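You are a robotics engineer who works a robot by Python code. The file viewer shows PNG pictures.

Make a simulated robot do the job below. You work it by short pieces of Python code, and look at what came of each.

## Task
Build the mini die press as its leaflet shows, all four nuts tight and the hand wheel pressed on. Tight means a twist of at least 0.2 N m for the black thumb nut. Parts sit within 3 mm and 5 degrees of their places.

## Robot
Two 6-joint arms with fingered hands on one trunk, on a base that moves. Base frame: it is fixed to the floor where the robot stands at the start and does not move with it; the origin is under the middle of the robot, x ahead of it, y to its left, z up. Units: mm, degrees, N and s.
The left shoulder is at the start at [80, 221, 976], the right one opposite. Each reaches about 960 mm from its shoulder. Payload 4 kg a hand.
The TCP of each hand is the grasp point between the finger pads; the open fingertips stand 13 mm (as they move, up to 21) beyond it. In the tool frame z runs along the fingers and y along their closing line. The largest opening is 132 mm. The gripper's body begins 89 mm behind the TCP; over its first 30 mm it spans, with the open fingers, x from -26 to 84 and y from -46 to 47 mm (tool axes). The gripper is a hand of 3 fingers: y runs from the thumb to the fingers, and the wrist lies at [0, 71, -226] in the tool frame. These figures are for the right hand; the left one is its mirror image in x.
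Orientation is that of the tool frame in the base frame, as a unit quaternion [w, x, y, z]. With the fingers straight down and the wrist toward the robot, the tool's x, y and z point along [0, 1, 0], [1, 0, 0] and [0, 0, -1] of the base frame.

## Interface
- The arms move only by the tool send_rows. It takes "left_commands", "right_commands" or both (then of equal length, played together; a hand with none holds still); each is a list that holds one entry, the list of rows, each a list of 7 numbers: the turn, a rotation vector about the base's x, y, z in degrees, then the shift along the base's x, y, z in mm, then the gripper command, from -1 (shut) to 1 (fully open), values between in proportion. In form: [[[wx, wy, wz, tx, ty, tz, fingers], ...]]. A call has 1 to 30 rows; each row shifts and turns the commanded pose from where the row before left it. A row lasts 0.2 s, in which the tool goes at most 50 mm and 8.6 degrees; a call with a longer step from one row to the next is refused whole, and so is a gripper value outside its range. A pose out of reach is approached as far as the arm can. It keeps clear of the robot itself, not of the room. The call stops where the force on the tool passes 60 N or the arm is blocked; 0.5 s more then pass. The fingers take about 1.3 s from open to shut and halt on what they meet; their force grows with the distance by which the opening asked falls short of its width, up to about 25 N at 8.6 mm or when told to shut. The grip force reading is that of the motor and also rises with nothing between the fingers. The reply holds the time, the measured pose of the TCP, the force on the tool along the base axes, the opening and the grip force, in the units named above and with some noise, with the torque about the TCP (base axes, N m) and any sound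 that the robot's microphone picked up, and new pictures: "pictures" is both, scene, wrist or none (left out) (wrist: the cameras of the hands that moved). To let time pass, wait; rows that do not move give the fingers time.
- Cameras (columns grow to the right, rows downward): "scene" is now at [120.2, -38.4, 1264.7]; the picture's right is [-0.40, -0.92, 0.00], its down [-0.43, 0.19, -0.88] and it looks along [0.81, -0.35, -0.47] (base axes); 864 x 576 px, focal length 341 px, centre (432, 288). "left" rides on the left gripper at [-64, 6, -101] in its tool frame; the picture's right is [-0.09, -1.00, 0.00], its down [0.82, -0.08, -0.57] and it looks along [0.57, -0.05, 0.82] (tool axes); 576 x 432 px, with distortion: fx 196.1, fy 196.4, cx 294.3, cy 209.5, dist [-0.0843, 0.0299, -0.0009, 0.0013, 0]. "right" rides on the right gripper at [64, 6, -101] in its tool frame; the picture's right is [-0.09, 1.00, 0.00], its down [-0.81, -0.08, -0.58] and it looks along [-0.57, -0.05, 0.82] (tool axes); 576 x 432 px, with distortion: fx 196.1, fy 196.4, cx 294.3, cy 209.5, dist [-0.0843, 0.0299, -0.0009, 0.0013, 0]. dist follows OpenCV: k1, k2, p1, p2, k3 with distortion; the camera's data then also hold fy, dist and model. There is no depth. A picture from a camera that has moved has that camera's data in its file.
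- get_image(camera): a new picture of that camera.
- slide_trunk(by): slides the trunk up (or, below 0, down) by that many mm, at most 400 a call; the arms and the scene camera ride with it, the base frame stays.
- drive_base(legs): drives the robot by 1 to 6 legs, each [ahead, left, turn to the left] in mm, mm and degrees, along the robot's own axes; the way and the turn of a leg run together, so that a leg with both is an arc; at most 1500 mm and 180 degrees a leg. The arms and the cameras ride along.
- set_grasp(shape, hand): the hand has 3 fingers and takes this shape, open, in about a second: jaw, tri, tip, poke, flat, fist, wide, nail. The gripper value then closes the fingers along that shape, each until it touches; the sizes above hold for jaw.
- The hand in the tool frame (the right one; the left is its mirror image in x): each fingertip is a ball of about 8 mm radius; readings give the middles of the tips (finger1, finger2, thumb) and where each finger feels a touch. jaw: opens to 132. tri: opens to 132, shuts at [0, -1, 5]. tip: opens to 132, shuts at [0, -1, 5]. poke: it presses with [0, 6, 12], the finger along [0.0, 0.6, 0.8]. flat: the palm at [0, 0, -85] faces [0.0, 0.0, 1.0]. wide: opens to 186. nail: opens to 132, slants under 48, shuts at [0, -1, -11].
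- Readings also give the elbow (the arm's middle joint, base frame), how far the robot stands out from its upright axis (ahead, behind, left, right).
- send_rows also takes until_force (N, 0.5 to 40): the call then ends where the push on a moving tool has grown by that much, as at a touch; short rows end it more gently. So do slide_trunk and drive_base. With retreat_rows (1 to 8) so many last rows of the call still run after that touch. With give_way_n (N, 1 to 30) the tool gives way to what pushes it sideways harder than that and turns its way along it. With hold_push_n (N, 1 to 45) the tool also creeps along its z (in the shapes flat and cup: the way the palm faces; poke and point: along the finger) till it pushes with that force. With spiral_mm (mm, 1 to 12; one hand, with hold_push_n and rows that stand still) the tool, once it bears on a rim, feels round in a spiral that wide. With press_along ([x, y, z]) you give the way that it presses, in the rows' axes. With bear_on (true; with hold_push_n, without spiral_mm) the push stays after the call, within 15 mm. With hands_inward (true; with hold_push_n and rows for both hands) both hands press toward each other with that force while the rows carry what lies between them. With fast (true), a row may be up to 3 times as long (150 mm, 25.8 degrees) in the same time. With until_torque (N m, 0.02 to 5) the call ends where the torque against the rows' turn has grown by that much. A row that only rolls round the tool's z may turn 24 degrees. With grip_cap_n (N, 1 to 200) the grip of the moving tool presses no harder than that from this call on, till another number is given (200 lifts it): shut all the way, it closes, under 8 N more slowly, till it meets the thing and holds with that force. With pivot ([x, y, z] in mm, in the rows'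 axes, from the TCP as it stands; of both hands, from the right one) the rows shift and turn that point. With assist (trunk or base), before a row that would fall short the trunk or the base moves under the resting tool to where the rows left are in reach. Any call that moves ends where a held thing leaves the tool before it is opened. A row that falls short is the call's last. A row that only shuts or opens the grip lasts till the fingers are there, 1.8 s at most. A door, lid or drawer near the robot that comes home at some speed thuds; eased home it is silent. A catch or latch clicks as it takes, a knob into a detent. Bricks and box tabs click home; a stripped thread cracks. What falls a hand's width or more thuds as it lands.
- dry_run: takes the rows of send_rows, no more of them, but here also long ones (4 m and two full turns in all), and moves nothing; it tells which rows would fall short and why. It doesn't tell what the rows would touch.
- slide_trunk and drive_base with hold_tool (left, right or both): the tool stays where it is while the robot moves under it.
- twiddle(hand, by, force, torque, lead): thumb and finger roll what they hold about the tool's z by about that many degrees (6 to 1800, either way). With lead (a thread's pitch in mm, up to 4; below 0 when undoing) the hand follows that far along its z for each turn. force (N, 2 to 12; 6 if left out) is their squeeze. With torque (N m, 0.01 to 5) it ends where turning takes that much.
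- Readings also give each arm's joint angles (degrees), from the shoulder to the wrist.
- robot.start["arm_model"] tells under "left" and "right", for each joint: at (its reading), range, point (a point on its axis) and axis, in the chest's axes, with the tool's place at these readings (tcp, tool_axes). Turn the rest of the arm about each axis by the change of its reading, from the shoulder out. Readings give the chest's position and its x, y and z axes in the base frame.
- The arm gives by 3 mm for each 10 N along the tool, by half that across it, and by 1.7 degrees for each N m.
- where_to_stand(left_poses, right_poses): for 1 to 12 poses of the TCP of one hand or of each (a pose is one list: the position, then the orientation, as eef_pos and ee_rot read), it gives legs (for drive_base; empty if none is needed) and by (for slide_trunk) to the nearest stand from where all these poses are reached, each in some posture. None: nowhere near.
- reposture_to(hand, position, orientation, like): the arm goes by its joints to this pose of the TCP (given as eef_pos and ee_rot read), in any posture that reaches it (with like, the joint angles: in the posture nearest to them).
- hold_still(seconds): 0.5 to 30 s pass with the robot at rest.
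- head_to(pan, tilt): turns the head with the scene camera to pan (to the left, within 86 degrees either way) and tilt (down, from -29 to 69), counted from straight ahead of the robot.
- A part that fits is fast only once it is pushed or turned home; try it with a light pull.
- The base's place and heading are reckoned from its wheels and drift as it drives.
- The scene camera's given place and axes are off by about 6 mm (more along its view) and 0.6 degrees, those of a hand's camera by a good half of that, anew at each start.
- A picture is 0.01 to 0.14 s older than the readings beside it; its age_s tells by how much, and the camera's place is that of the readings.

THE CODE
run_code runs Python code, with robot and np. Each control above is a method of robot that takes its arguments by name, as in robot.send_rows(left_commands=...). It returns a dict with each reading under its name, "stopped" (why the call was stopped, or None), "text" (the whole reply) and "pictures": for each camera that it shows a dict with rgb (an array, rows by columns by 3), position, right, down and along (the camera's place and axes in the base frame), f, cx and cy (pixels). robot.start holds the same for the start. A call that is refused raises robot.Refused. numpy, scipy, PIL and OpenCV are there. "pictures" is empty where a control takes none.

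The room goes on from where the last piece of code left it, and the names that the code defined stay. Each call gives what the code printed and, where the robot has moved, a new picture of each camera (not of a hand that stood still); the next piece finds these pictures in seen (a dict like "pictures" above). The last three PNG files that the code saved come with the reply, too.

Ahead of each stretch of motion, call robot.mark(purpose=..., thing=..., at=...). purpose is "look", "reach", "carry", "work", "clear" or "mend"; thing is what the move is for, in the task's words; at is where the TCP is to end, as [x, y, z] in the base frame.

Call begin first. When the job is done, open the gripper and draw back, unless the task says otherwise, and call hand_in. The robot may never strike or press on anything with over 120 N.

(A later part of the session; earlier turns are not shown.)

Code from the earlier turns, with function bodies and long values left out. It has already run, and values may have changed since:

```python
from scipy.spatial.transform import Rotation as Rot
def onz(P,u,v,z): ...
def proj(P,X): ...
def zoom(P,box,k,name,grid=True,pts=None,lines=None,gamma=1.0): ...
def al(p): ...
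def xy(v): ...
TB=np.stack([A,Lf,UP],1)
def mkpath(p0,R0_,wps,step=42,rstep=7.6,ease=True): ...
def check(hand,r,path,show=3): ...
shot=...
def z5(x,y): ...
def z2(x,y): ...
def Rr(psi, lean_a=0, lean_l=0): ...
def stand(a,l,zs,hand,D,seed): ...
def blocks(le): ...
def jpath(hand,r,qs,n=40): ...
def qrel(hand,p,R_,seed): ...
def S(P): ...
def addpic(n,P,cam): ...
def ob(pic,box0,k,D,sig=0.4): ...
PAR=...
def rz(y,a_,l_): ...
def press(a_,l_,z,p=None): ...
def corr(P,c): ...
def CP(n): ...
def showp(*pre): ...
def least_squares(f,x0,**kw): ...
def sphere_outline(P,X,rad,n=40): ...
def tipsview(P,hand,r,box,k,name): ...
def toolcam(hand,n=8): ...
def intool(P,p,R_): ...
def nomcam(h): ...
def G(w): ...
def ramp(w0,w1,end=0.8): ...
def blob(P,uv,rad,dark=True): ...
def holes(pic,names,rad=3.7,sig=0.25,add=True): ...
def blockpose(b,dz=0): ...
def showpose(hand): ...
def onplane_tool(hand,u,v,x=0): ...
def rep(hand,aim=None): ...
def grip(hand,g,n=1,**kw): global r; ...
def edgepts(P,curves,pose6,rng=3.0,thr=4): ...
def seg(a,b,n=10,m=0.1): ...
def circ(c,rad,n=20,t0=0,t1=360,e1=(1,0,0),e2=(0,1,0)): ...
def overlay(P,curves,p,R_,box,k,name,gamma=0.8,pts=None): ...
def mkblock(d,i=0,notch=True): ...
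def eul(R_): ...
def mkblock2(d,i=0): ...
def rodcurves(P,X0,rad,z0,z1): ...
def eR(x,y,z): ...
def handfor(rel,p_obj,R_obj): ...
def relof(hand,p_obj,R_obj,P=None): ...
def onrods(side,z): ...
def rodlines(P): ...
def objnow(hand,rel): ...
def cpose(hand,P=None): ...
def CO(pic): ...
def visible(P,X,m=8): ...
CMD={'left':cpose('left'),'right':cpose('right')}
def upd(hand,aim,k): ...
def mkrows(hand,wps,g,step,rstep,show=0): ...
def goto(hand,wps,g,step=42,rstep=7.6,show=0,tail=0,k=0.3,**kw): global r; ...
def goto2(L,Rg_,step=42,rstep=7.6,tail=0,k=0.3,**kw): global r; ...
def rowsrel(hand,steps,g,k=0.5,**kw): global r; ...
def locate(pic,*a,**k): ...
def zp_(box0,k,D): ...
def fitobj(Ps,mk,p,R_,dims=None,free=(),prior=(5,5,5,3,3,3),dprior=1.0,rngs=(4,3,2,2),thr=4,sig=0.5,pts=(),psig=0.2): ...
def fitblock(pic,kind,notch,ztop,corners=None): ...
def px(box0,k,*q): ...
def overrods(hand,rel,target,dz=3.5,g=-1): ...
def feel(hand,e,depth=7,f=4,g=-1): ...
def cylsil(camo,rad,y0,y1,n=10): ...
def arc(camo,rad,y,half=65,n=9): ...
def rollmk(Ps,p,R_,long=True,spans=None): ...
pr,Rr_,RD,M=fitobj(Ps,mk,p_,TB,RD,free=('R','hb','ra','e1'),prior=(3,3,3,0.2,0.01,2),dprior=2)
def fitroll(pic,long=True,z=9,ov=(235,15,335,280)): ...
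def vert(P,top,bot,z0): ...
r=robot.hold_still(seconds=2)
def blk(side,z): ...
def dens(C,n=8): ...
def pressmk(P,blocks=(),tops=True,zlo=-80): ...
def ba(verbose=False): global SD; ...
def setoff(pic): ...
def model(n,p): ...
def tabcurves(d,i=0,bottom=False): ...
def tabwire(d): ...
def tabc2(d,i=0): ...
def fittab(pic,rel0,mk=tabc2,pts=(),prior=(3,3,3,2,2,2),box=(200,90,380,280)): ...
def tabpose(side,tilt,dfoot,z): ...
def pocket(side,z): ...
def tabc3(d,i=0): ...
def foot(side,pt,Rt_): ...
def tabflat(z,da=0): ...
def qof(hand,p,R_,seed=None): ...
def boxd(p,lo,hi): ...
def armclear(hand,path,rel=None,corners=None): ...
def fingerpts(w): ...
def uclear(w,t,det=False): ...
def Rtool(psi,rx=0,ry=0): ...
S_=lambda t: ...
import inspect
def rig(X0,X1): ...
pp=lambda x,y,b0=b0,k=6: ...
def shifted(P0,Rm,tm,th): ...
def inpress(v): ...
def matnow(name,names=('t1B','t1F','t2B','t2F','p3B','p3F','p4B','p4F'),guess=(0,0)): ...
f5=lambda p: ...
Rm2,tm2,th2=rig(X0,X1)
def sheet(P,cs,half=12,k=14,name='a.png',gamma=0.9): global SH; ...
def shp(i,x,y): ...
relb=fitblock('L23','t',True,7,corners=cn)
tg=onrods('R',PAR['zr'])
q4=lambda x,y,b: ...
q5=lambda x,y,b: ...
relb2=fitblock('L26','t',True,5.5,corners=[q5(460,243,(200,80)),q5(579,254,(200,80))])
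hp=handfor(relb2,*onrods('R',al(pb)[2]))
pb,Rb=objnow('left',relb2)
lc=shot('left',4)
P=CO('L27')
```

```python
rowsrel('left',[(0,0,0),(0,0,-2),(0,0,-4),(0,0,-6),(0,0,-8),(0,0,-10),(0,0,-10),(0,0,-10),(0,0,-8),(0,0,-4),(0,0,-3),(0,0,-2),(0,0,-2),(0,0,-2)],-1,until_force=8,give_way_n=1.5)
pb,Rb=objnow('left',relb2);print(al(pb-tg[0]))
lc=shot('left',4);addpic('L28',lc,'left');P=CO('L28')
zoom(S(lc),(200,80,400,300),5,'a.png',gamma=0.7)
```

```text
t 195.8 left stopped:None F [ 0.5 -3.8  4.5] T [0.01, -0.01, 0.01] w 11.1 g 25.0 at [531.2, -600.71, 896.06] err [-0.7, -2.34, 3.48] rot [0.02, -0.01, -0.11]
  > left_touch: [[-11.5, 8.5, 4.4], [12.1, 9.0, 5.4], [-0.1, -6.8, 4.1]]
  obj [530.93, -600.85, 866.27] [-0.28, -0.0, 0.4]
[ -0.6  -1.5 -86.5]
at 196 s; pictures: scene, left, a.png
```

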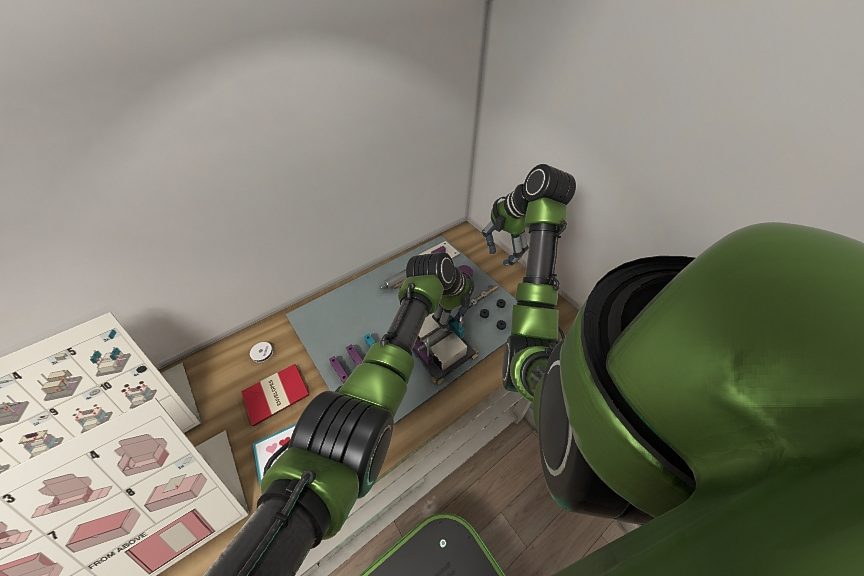

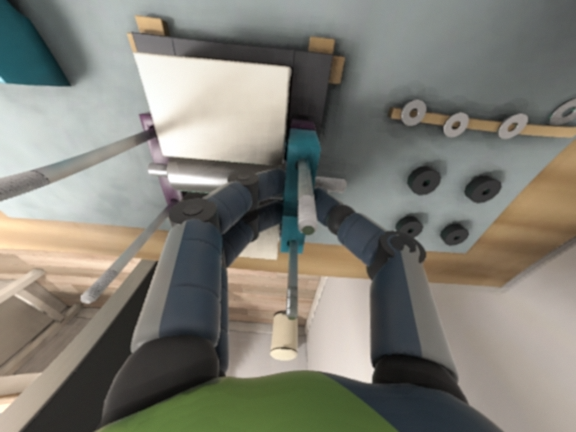

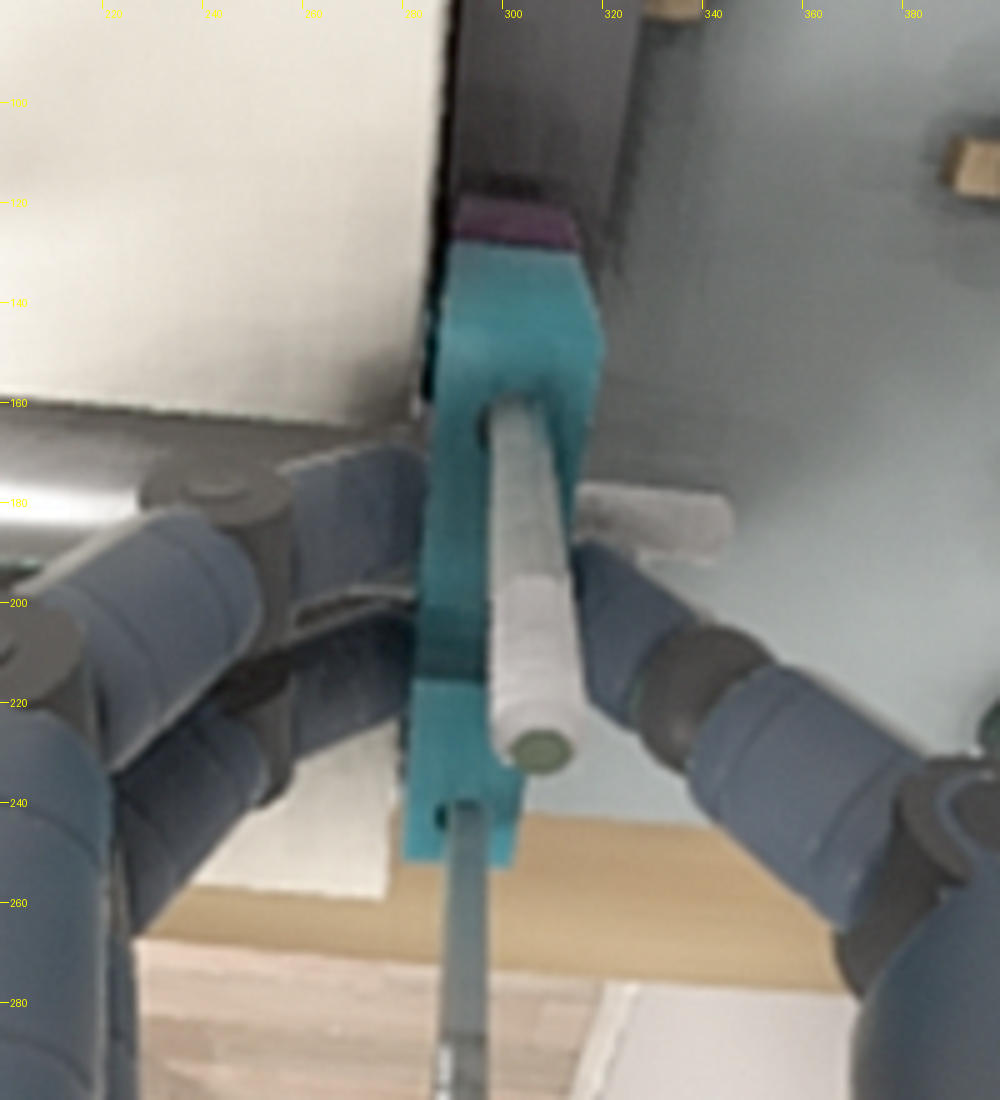

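```python
p0_,R0_=CMD['left'];a0=al(p0_)
robot.mark(purpose='clear',thing='teal block',at=[float(x) for x in p0_+[0,0,90]])
grip('left',G(27))
bp=blockpose('t2',24)
CMD['left']=cpose('left');p0_,R0_=CMD['left'];a0=al(p0_)
wps=[(xy(a0+[0,0,45]),R0_),(xy([a0[0],a0[1]+3,978]),R0_),(xy([560,-545,994]),Rr(90.3)),(xy([600,-455,985]),bp[1]),(bp[0]+[0,0,35],bp[1]),bp]
path=mkpath(*CMD['left'],wps)
def rodclr(hand,path,w,show=False):
    h=w/2+8;sx=1 if hand=='right' else -1;out=[]
    T=[[12,h,5,9],[-12,h,5,9],[0,-h,4,9],[12,h+14,-18,11],[-12,h+14,-18,11],[0,-h-14,-18,11],[12,h*.8+29,-42,14],[-12,h*.8+29,-42,14],[0,-h*.8-29,-42,15],[12,h*.4+28,-68,14],[-12,h*.4+28,-68,14],[0,-h*.4-28,-68,14],[64*sx,6,-101,22],[0,0,-125,44]]
    for p_,R_ in path:
        out.append(min(boxd(al(p_+R_@t_[:3]),model('ft'+n,PAR),model('top'+n,PAR))-3-t_[3] for n in('FR','BR','FL','BL') for t_ in T))
    print('rod clearance',np.round(out).astype(int).tolist())
rodclr('left',path,27)
robot.mark(purpose='reach',thing='teal block',at=[float(x) for x in blockpose('t2')[0]])
goto('left',wps,G(27),tail=1,k=0.6)
lc=shot('left',4);addpic('L29',lc,'left');P=locate('L29',['t2B','t2F'])
zoom(S(lc),(220,60,576,260),3,'a.png',pts=[proj(P,xy(model(n,PAR)))[0] for n in ['t2B','t2F']])
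showpose('left')
sc=shot('scene',4);zoom(S(sc),(390,270,510,390),8,'b.png')
```

```text
t 197.8 left stopped:None F [-0.6 -0.5  0.3] T [-0.01, -0.01, 0.03] w 27.1 g 0.0 at [532.22, -600.75, 895.88]
  tips [[-12.0, 21.0, 5.5], [11.9, 21.1, 4.3], [-0.4, -22.6, 4.1]]
rod clearance [13, 14, 25, 34, 25, 35, 52, 54, 51, 51]
rows 10 min margin 29 max joint step 8
t 200.8 left stopped:None F [-0.3  0.7  0.7] T [0.01, -0.03, -0.01] w 27.1 g 0.1 at [609.7, -407.43, 880.28] err [-1.99, 3.97, -2.32] rot [-0.1, 0.29, 0.14]
locate L29 d [-0.46, 0.08, 0.77] OFF [0.68, 0.32, 0.52] res [-0.2, -0.2, 0.2, 0.3]
left cam-derived [609.25, -407.34, 881.05] psi,ry,rx [90.48, 0.29, -0.1]
at 201 s; pictures: scene, left, a.png, b.png
```

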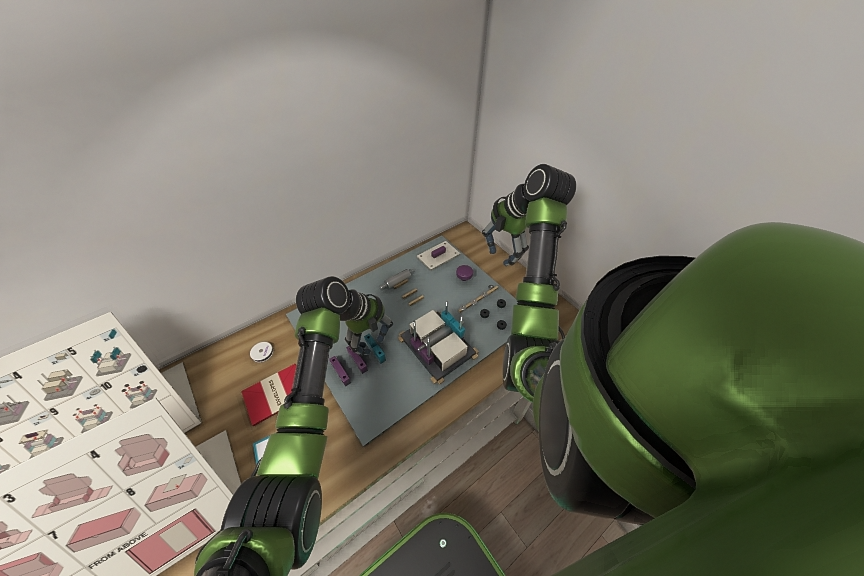

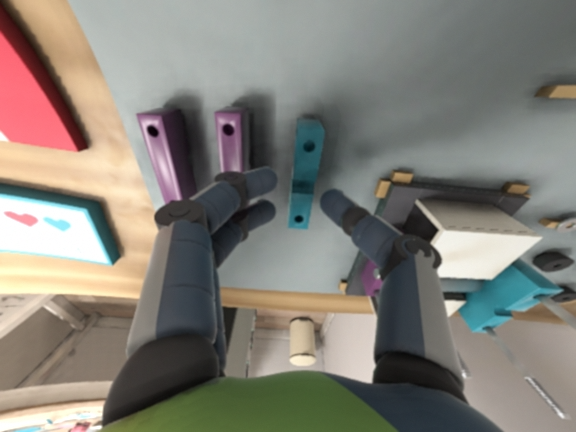

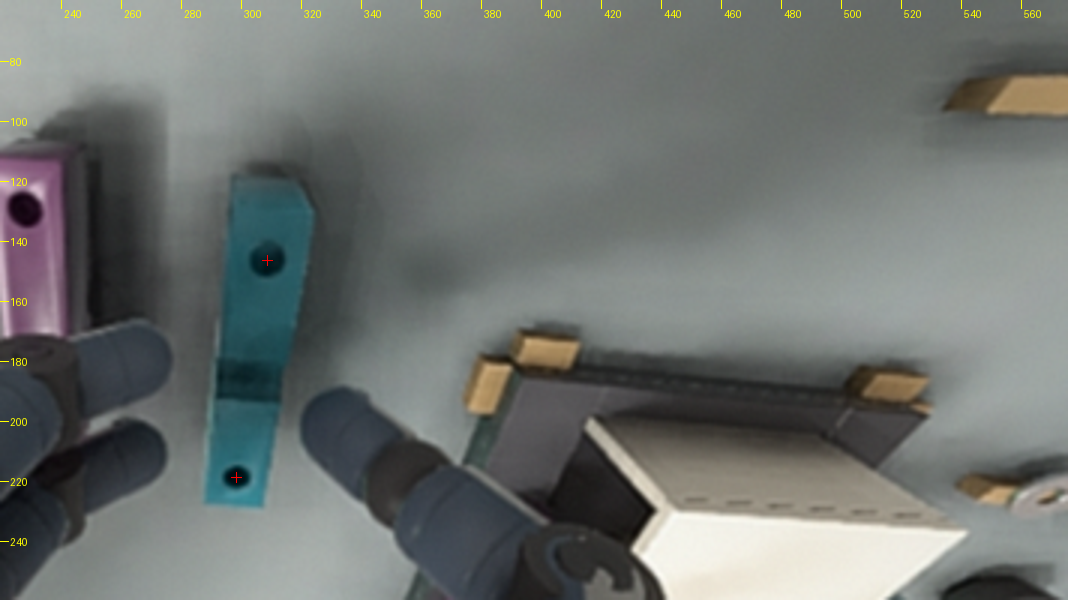

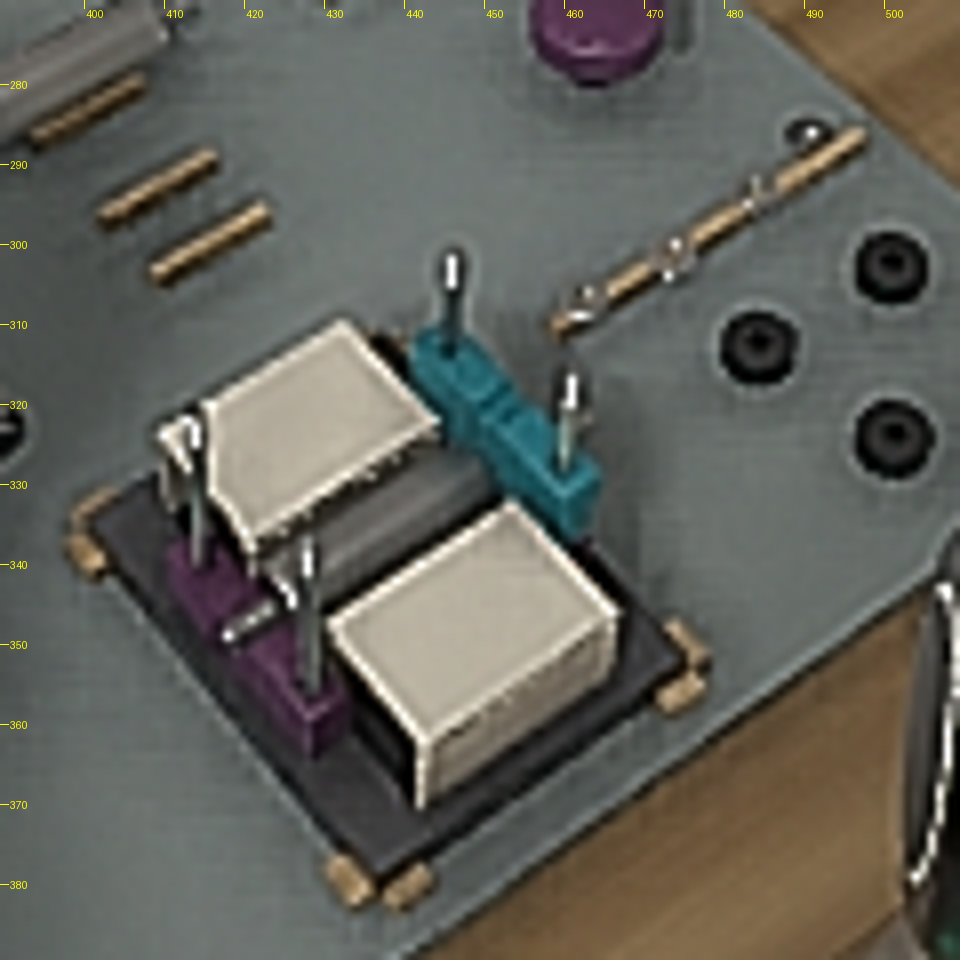

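```python
bp=blockpose('t2',0.6)
goto('left',[(bp[0]+[0,0,10],bp[1]),bp],G(27),step=12,tail=0,k=0.6)
grip('left',-1)
if 10<r['left_gripper_width']<14:
    Rb_=Rr(90.5);Rh_=Rr(90.5,2,0)
    wps=[(xy([611,-411,885]),Rb_),(xy([585,-416,955]),Rb_),(xy([530,-440,993]),Rh_),(xy([493,-470,997]),Rh_)]
    rodclr('left',mkpath(*CMD['left'],wps,38),12)
    robot.mark(purpose='carry',thing='teal block',at=[float(x) for x in xy(press(0,48.8,898))])
    goto('left',wps,-1,step=38,tail=1,k=0.6)
    lc=shot('left',4);addpic('L30',lc,'left');P=CO('L30')
    names=['topFL','topFR','topBL','topBR']
    zoom(S(lc),(240,40,520,280),4,'b.png',pts=[proj(P,xy(model(n,PAR)))[0] for n in names])
    sheet(lc,[proj(P,xy(model(n,PAR)))[0] for n in names]+[(291,131),(315,133)])
```

```text
t 201.9 left stopped:None F [-0.7  0.1  0.4] T [-0.02, 0.03, -0.01] w 27.1 g 0.0 at [612.24, -411.18, 857.87] err [0.56, 0.22, -1.33] rot [-0.07, 0.31, 0.14]
t 203.3 left stopped:None F [ 0.7 -0.9 -1.1] T [-0.01, 0.0, -0.02] w 14.1 g 24.7 at [612.3, -411.14, 857.87]
  > left_touch: [[-11.5, 9.1, 5.4], [12.1, 9.3, 4.0], [0.8, -6.8, 2.7]]
  tips [[-12.0, 13.8, 5.4], [12.0, 13.8, 4.8], [-0.4, -12.8, 3.5]]
at 203 s; pictures: scene, left
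```

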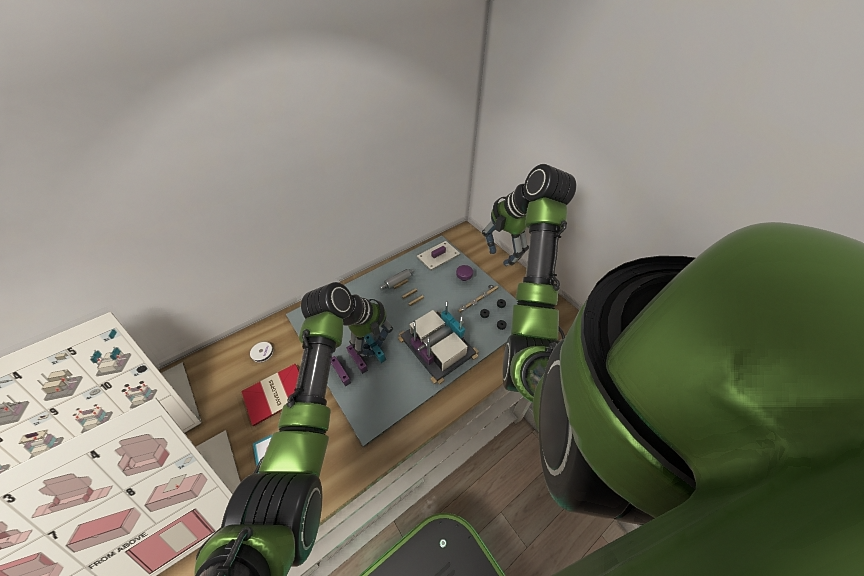

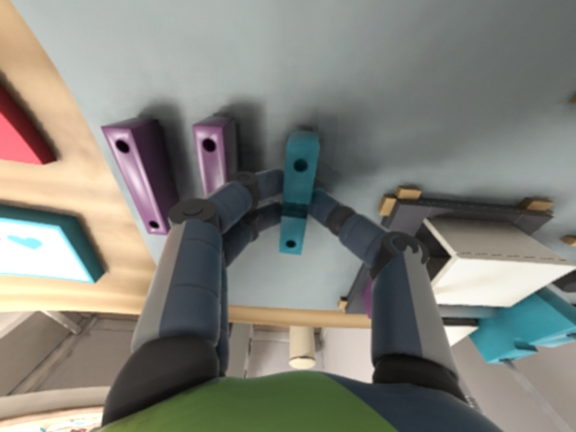

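```python
Rb_=Rr(90.5);Rh_=Rr(90.5,2,0)
wps=[(xy([611,-411,885]),Rb_),(xy([585,-416,955]),Rb_),(xy([530,-440,993]),Rh_),(xy([493,-470,997]),Rh_)]
rodclr('left',mkpath(*CMD['left'],wps,38),12)
robot.mark(purpose='carry',thing='teal block',at=[float(x) for x in xy(press(0,48.8,898))])
goto('left',wps,-1,step=38,tail=1,k=0.6)
lc=shot('left',4);addpic('L30',lc,'left');P=CO('L30')
names=['topFL','topFR','topBL','topBR']
zoom(S(lc),(240,40,520,280),4,'b.png',pts=[proj(P,xy(model(n,PAR)))[0] for n in names])
sheet(lc,[proj(P,xy(model(n,PAR)))[0] for n in names]+[(291,131),(315,133)])
```

```text
rod clearance [55, 51, 49, 51, 53, 38, 33]
rows 7 min margin 22 max joint step 6
t 205.2 left stopped:None F [-0.7 -0.6 -0.2] T [-0.01, -0.02, -0.03] w 14.0 g 24.9 at [493.14, -471.6, 995.13] err [0.14, -1.6, -1.87] rot [-0.01, -0.37, 0.19]
  > left_touch: [[-11.9, 8.9, 5.1], [12.1, 8.7, 3.5], [0.9, -6.8, 3.2]]
at 205 s; pictures: scene, left, b.png, a.png
```

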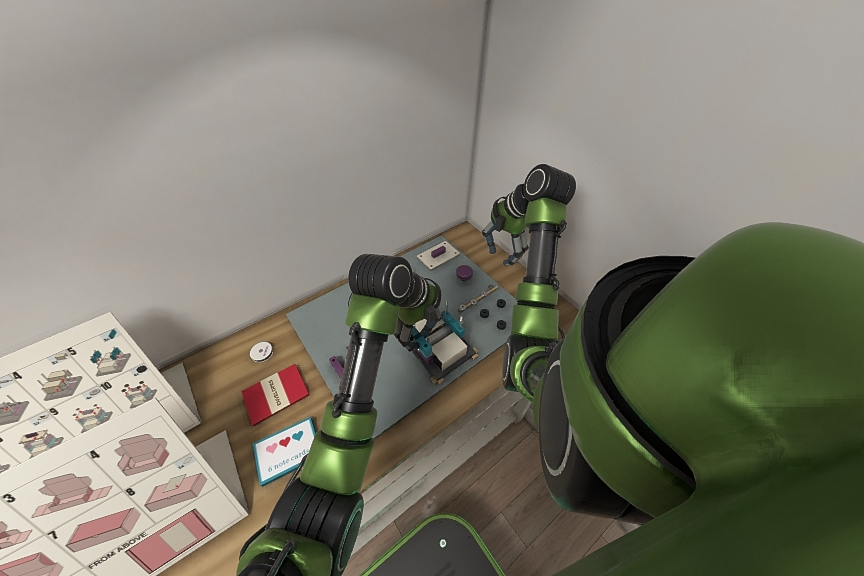

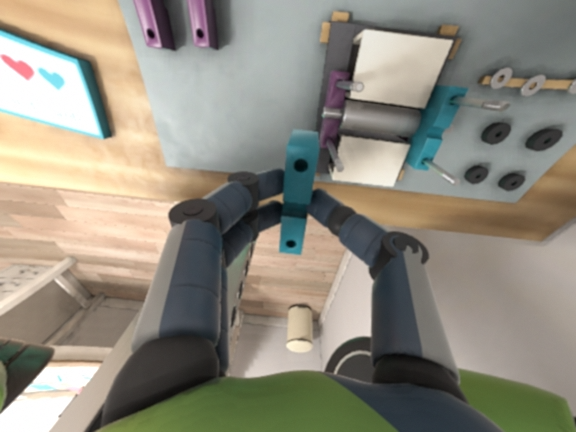

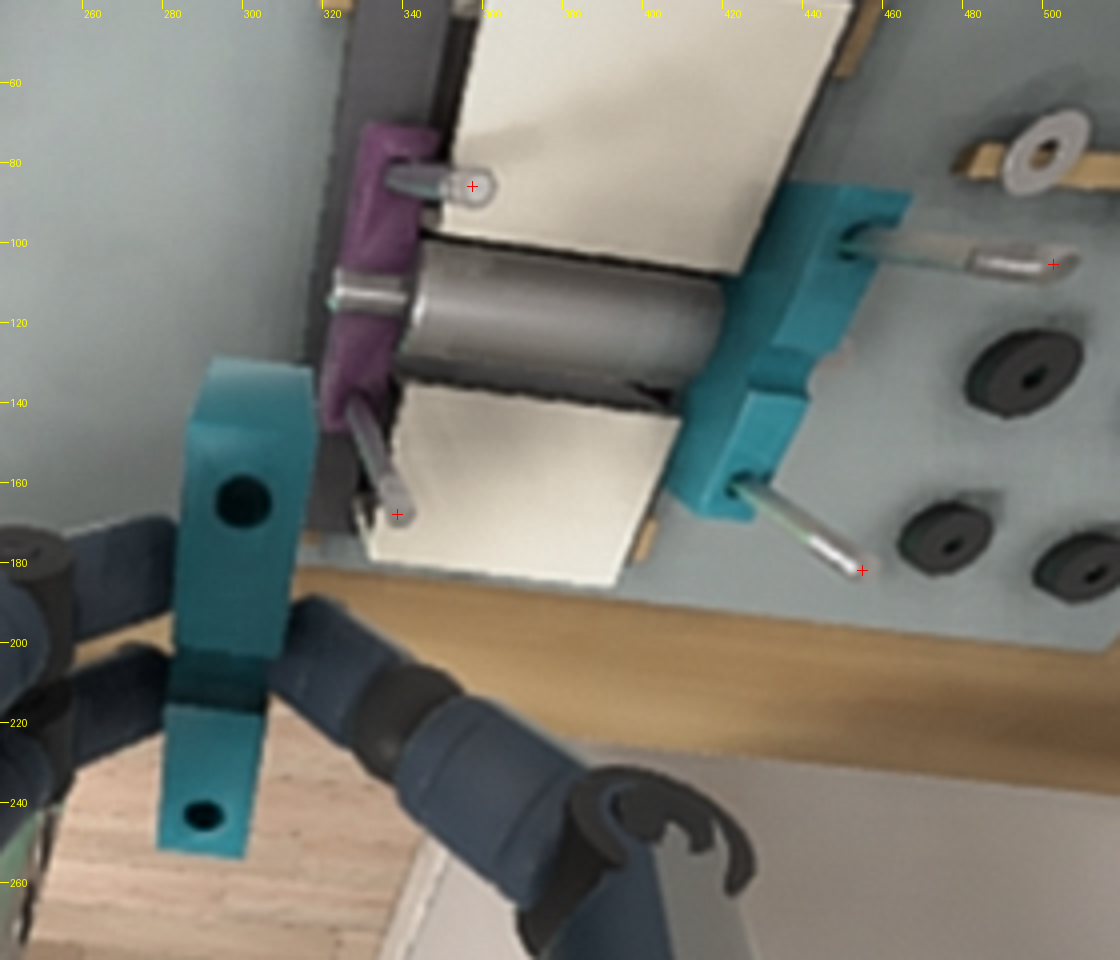

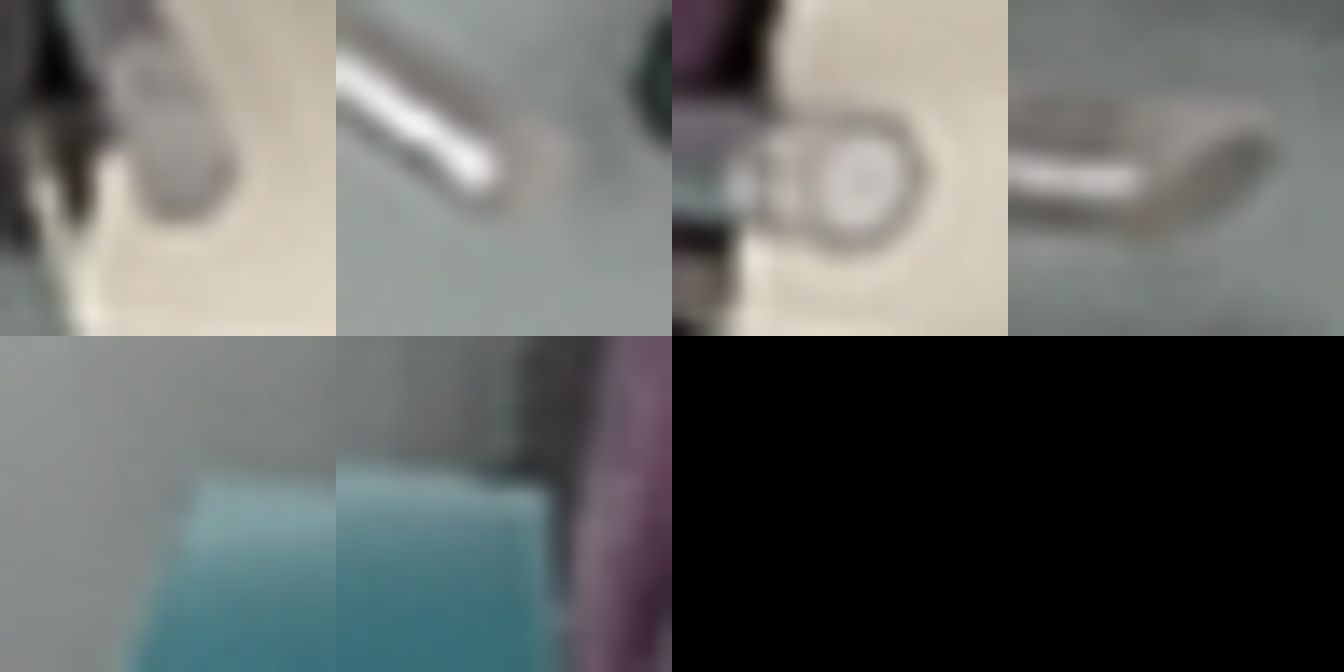

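```python
ex=[('topFL',*shp(0,184,178)),('topFR',*shp(1,535,180)),('topBL',*shp(2,863,180)),('topBR',*shp(3,1213,183))]
cn=[shp(4,197,470),shp(5,548,484)]
P=locate('L30',[],extra=ex)
print([inpress(al(onz(P,u,v,PAR['zr']))).tolist() for n,u,v in ex])
relb=fitblock('L30','t',True,5.5,corners=cn)
tg=onrods('L',PAR['zr'])
e=overrods('left',relb,tg)
lc=shot('left',4);addpic('L31',lc,'left');P=CO('L31')
zoom(S(lc),(260,80,500,260),5,'a.png',lines=rodlines(P),pts=[proj(P,xy(model(n,PAR)))[0] for n in ('topFR','topBR')])
```

```text
locate L30 d [-0.02, 0.89, -0.5] OFF [0.66, 1.21, 0.02] res [0.4, 0.4, -0.2, 0.2, 0.1, -0.1, -0.2, -0.6]
[[-27.7, 49.1, 952.7], [-27.7, -48.8, 952.7], [27.9, 48.8, 952.7], [27.6, -49.2, 952.7]]
fit n=122 med 0.21px dx [-0.49, 0.73, 0.63, -1.35, -0.58, -0.32] sd [0.11, 0.05, 0.2, 0.19, 0.18, 0.09] {'H': 35.39} [[0.1, 0.1], [-0.1, 0.2]]
bottom [ 493.2 -471.1  965.4] [-2.36, -0.97, 0.38] in tool [ 0.1 -1.4 29.2]
rows 5 min margin 24 max joint step 5
t 206.8 left stopped:None F [ 0.9  0.  -0.5] T [0.03, -0.02, -0.03] w 13.8 g 25.1 at [530.91, -501.32, 985.48] err [-0.06, 1.29, 0.03] rot [0.03, -0.01, -0.41]
  > left_touch: [[-10.9, 9.2, 4.8], [12.5, 8.5, 4.2], [-0.2, -7.2, 2.6]]
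  obj [530.47, -500.52, 956.26] [0.03, -0.01, 0.2]
  offset [-0.05, 1.31, 3.53]
at 207 s; pictures: scene, left, b.png, a.png
```

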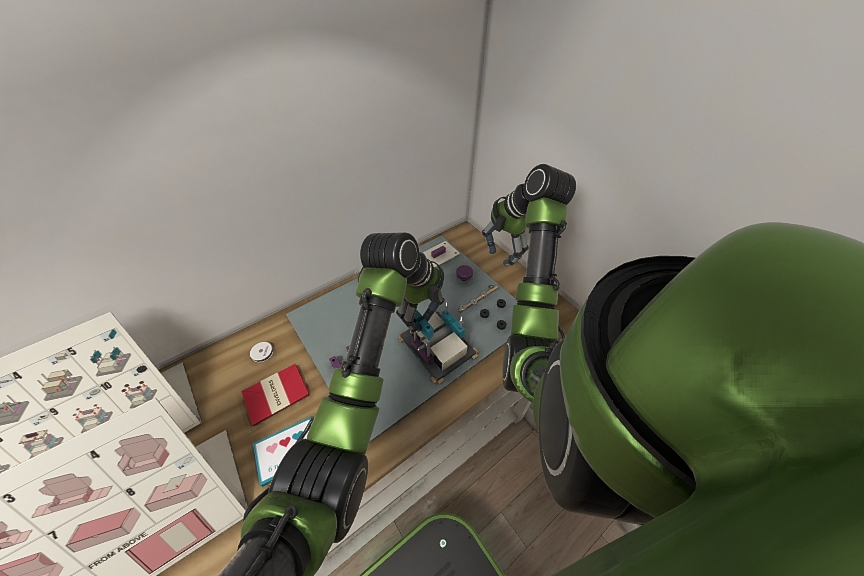

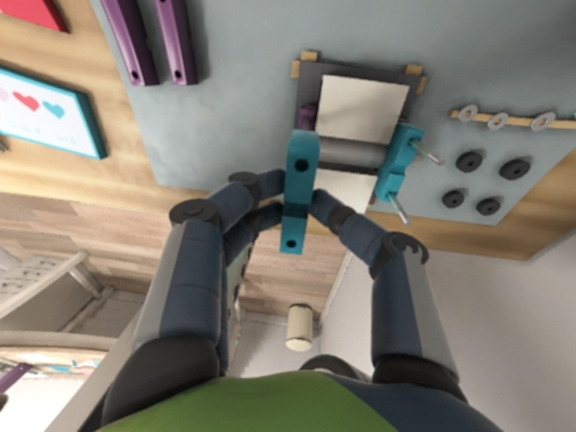

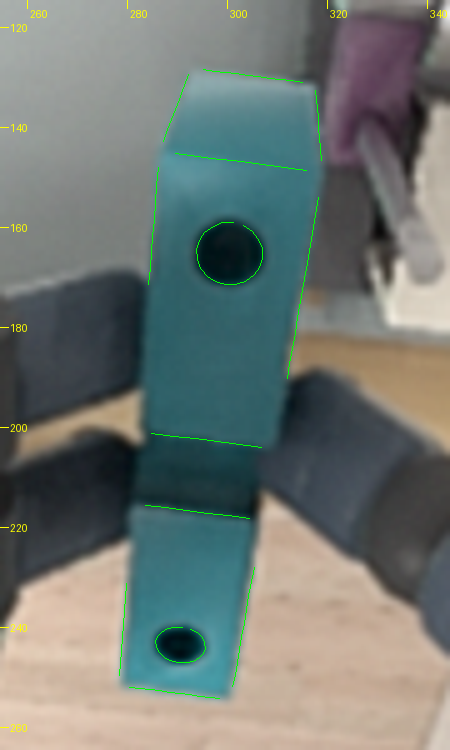

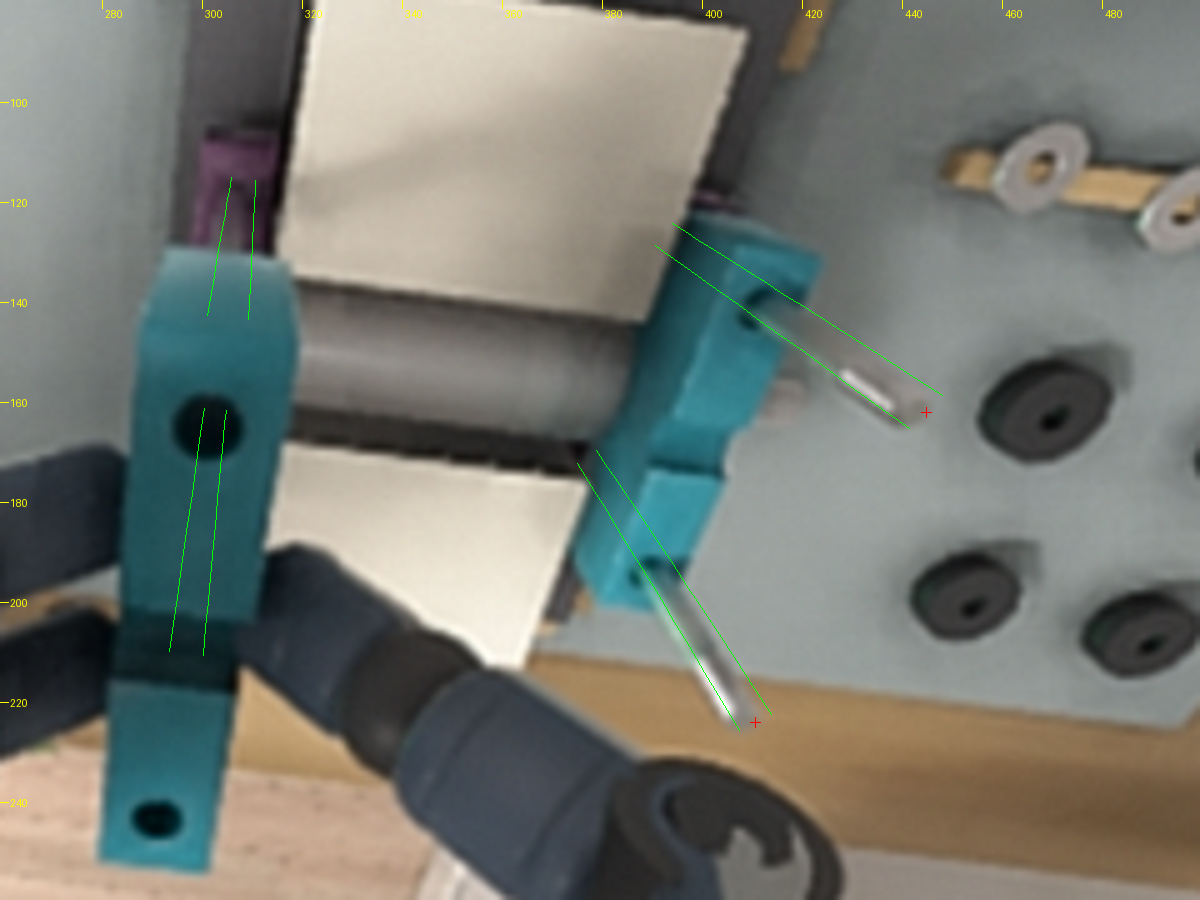

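```python
P=locate('L31',[],extra=[('topBR',*q5(919,412,(260,80))),('topFR',*q5(748,721,(260,80)))],zprior=0.3)
pb,Rb=objnow('left',relb);e=al(pb-tg[0]);print(e)
feel('left',e)
pb,Rb=objnow('left',relb);d=al(pb-tg[0]);print(d)
def slide(hand,dist,f=8):
    n=int(np.ceil((dist-4-12)/10));st=(dist-4-12)/n
    rowsrel(hand,[(0,0,-4),(0,0,-8)]+[(0,0,-st)]*n+[(0,0,-4),(0,0,-2),(0,0,-2),(0,0,-1.5)],-1,until_force=f,give_way_n=1.5)
if not r['stopped']:
    robot.mark(purpose='carry',thing='teal block',at=[float(x) for x in handfor(relb,*onrods('L',867))[0]])
    slide('left',al(pb)[2]-867.5)
    pb,Rb=objnow('left',relb)
lc=shot('left',4);addpic('L32',lc,'left');P=CO('L32')
zoom(S(lc),(200,80,460,300),4,'a.png',gamma=0.7)
```

```text
locate L31 d [-0.0, -1.16, 0.03] OFF [0.66, 0.05, 0.05] res [-0.2, -0.1, 0.2, 0.2]
  obj [530.47, -501.67, 956.29] [0.03, -0.01, 0.2]
[-0.1  0.2  3.6]
t 208.8 left stopped:None F [-0.8 -0.9 -0.6] T [0.02, 0.02, -0.01] w 13.8 g 24.4 at [531.53, -503.79, 974.63] err [0.57, -0.69, 0.34] rot [-0.17, 0.11, -0.11]
  > left_touch: [[-11.7, 9.1, 5.1], [11.8, 8.3, 3.9], [-0.3, -6.9, 4.0]]
  obj [531.04, -503.09, 945.41] [-0.16, 0.11, 0.25]
[ 0.5 -1.3 -7.3]
t 212.7 left stopped:None F [-0.4 -0.3  5.6] T [-0.03, -0.02, 0.0] w 14.0 g 25.3 at [531.84, -504.46, 895.18] err [0.59, -1.01, 4.13] rot [-0.18, -0.17, -0.07]
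  > left_touch: [[-12.5, 9.3, 4.8], [11.9, 9.1, 4.4], [0.2, -7.4, 3.9]]
  obj [531.46, -503.8, 865.96] [-0.25, -0.11, 0.24]
at 213 s; pictures: scene, left, a.png
```

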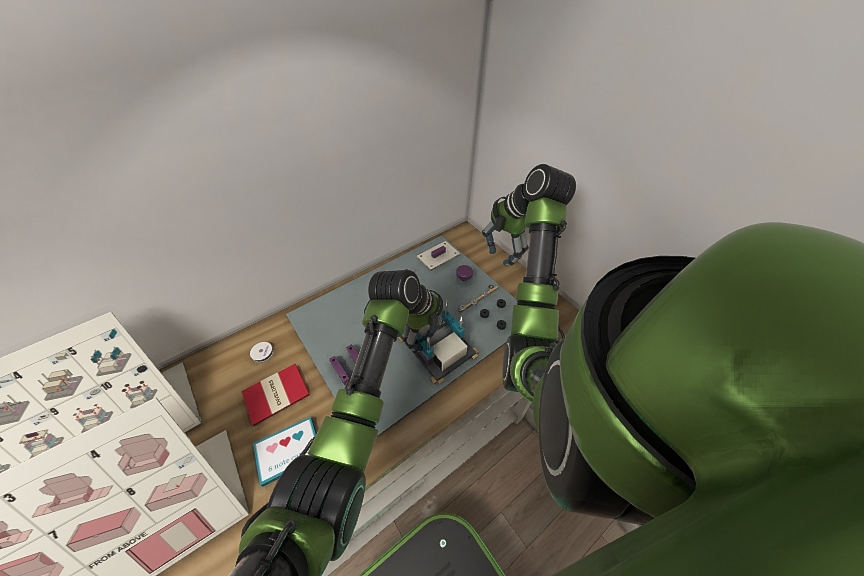

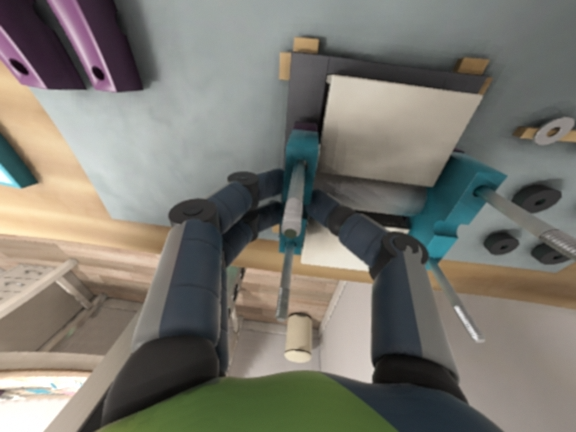

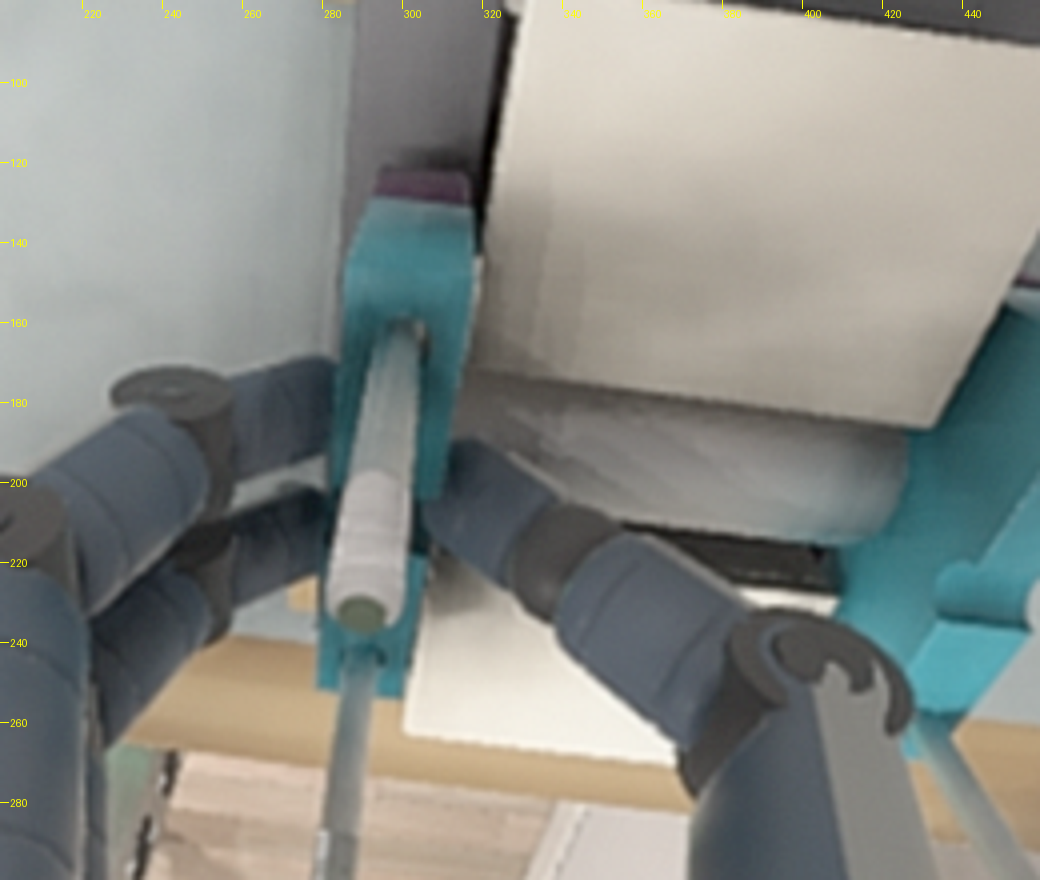

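```python
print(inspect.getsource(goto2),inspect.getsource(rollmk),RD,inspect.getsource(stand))
rs=Rm2@[771,-592]+tm2;print(rs)
print(al(np.array(r['chest position'])))
for z in (900,851):
    for ll in (0,-10,-20):
        print(z,ll,end=' ');_=check('right',r,mkpath(*CMD['right'],[(xy([rs[0],rs[1],z]),Rr(180.6,0,ll))]),show=100)
for ll in (0,-10,-20):
    print('plate',ll);_=check('right',r,mkpath(*CMD['right'],[(xy([PAR['pla'],PAR['pll'],849]),Rr(180.6,0,ll))]),show=100)
```

```text
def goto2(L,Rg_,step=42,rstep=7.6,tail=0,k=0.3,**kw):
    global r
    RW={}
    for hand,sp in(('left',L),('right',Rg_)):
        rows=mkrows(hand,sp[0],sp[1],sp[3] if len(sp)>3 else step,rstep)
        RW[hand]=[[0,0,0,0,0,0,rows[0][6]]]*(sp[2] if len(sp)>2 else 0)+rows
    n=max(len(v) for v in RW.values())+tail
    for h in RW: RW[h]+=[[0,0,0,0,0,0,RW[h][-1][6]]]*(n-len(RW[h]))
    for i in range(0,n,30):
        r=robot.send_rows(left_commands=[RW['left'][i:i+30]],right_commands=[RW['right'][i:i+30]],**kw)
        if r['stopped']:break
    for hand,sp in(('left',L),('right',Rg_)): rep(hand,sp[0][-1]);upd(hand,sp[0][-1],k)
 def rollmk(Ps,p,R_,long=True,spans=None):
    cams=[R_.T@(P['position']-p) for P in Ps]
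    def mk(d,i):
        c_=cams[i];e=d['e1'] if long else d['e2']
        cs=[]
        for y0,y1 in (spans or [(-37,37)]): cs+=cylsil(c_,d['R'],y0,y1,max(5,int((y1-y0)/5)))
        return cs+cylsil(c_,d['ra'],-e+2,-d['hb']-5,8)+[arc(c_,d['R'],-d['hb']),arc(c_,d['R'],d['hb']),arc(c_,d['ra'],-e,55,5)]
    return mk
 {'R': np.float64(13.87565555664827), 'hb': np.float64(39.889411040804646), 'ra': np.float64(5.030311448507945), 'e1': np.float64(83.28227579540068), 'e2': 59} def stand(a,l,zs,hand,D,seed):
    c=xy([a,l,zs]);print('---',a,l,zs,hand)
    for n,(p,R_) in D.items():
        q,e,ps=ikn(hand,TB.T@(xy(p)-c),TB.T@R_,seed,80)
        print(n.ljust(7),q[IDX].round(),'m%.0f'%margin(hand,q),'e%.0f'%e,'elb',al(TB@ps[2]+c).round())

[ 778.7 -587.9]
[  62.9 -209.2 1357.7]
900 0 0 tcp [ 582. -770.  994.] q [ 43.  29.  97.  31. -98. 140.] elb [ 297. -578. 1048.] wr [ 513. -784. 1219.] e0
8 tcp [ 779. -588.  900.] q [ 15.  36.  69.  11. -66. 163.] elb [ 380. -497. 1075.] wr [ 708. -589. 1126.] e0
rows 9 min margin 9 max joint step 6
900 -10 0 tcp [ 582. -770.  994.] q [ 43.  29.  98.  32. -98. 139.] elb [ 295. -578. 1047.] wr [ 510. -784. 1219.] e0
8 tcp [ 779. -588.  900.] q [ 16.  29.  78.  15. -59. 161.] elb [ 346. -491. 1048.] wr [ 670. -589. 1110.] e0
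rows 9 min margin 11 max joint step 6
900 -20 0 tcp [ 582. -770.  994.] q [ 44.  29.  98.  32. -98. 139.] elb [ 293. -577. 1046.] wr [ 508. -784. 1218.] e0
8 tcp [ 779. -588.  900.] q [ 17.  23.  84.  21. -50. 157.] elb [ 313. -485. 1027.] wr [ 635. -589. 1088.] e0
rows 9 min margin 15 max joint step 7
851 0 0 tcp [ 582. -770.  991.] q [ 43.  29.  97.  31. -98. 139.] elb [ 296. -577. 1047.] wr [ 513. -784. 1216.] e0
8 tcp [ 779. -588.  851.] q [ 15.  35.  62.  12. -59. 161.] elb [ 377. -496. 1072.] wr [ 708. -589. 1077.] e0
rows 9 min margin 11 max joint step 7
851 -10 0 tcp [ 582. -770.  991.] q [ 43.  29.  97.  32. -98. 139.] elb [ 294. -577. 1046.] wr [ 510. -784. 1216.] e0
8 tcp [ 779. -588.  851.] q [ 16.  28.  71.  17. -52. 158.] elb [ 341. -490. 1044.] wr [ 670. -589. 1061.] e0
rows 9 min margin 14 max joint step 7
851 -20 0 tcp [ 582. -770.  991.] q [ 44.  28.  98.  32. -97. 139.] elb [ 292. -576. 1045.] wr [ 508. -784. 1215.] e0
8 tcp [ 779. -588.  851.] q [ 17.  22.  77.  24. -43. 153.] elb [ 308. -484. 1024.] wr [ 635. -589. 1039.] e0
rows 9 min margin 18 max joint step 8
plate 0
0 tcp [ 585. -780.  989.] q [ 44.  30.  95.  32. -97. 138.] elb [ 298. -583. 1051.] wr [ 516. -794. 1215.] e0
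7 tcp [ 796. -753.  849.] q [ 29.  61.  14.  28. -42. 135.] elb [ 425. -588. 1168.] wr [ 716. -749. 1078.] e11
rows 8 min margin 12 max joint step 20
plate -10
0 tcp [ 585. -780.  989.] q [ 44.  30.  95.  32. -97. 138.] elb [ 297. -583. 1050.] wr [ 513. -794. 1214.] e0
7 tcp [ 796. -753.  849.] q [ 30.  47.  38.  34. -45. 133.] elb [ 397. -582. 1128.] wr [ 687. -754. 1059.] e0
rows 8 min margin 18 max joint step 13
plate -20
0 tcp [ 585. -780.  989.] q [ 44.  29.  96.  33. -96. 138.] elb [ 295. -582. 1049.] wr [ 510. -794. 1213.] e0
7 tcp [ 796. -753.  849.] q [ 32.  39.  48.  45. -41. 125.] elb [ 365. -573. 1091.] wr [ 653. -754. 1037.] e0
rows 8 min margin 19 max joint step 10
at 213 s; pictures: none, as the robot has not moved
```

```python
p0_,R0_=CMD['left']
robot.mark(purpose='clear',thing='teal block',at=[float(x) for x in p0_+[0,0,90]])
grip('left',G(27))
bp=blockpose('p4',28)
CMD['left']=cpose('left');p0_,R0_=CMD['left'];a0=al(p0_)
wl=[(xy(a0+[0,0,45]),R0_),(xy([a0[0],a0[1]+4,976]),R0_),(xy([560,-445,985]),Rr(90.3)),(bp[0]+[0,0,45],bp[1]),bp]
rodclr('left',mkpath(*CMD['left'],wl),27)
Rro=Rr(180.6)
wr=[(xy([720,-650,965]),Rr(183)),(xy([rs[0]-1,rs[1],905]),Rro),(xy([rs[0],rs[1],880]),Rro)]
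rodclr('right',mkpath(*CMD['right'],wr),33)
robot.mark(purpose='reach',thing='short roller',at=[float(x) for x in xy([rs[0],rs[1],851])])
goto2((wl,G(27),0),(wr,G(33),4),tail=1,k=0.6)
rc=shot('right',4);addpic('R31',rc,'right');P=CO('R31')
zoom(S(rc),(200,40,400,290),4,'a.png')
```

```text
t 215.4 left stopped:None F [-0.8  0.8  4.7] T [-0.1, 0.04, 0.01] w 29.0 g 0.1 at [531.5, -504.28, 898.64]
  > left_touch: [-, -, [-0.7, -26.0, 14.0]]
  tips [[-12.0, 20.5, 6.2], [12.3, 21.2, 5.1], [0.4, -24.2, 4.5]]
rod clearance [12, 13, 19, 29, 55, 75, 91, 92, 92]
rod clearance [157, 136, 120, 111, 110, 114, 126, 143, 153, 154]
rows 9 min margin 24 max joint step 6
rows 10 min margin 9 max joint step 6
t 219.2 left stopped:None F [0.6 0.3 0.1] T [-0.01, 0.0, 0.03] w 25.8 g 0.1 at [616.94, -359.93, 873.75] err [2.3, 0.87, -4.99] rot [0.44, 0.22, 0.14]
t 219.2 right stopped:None F [-0.3  0.   0.3] T [-0.04, -0.0, -0.04] w 33.3 g 0.1 at [777.24, -583.8, 880.24] err [-1.49, 4.06, 0.24] rot [0.31, -0.02, 0.18]
at 219 s; pictures: scene, right, left, a.png
```

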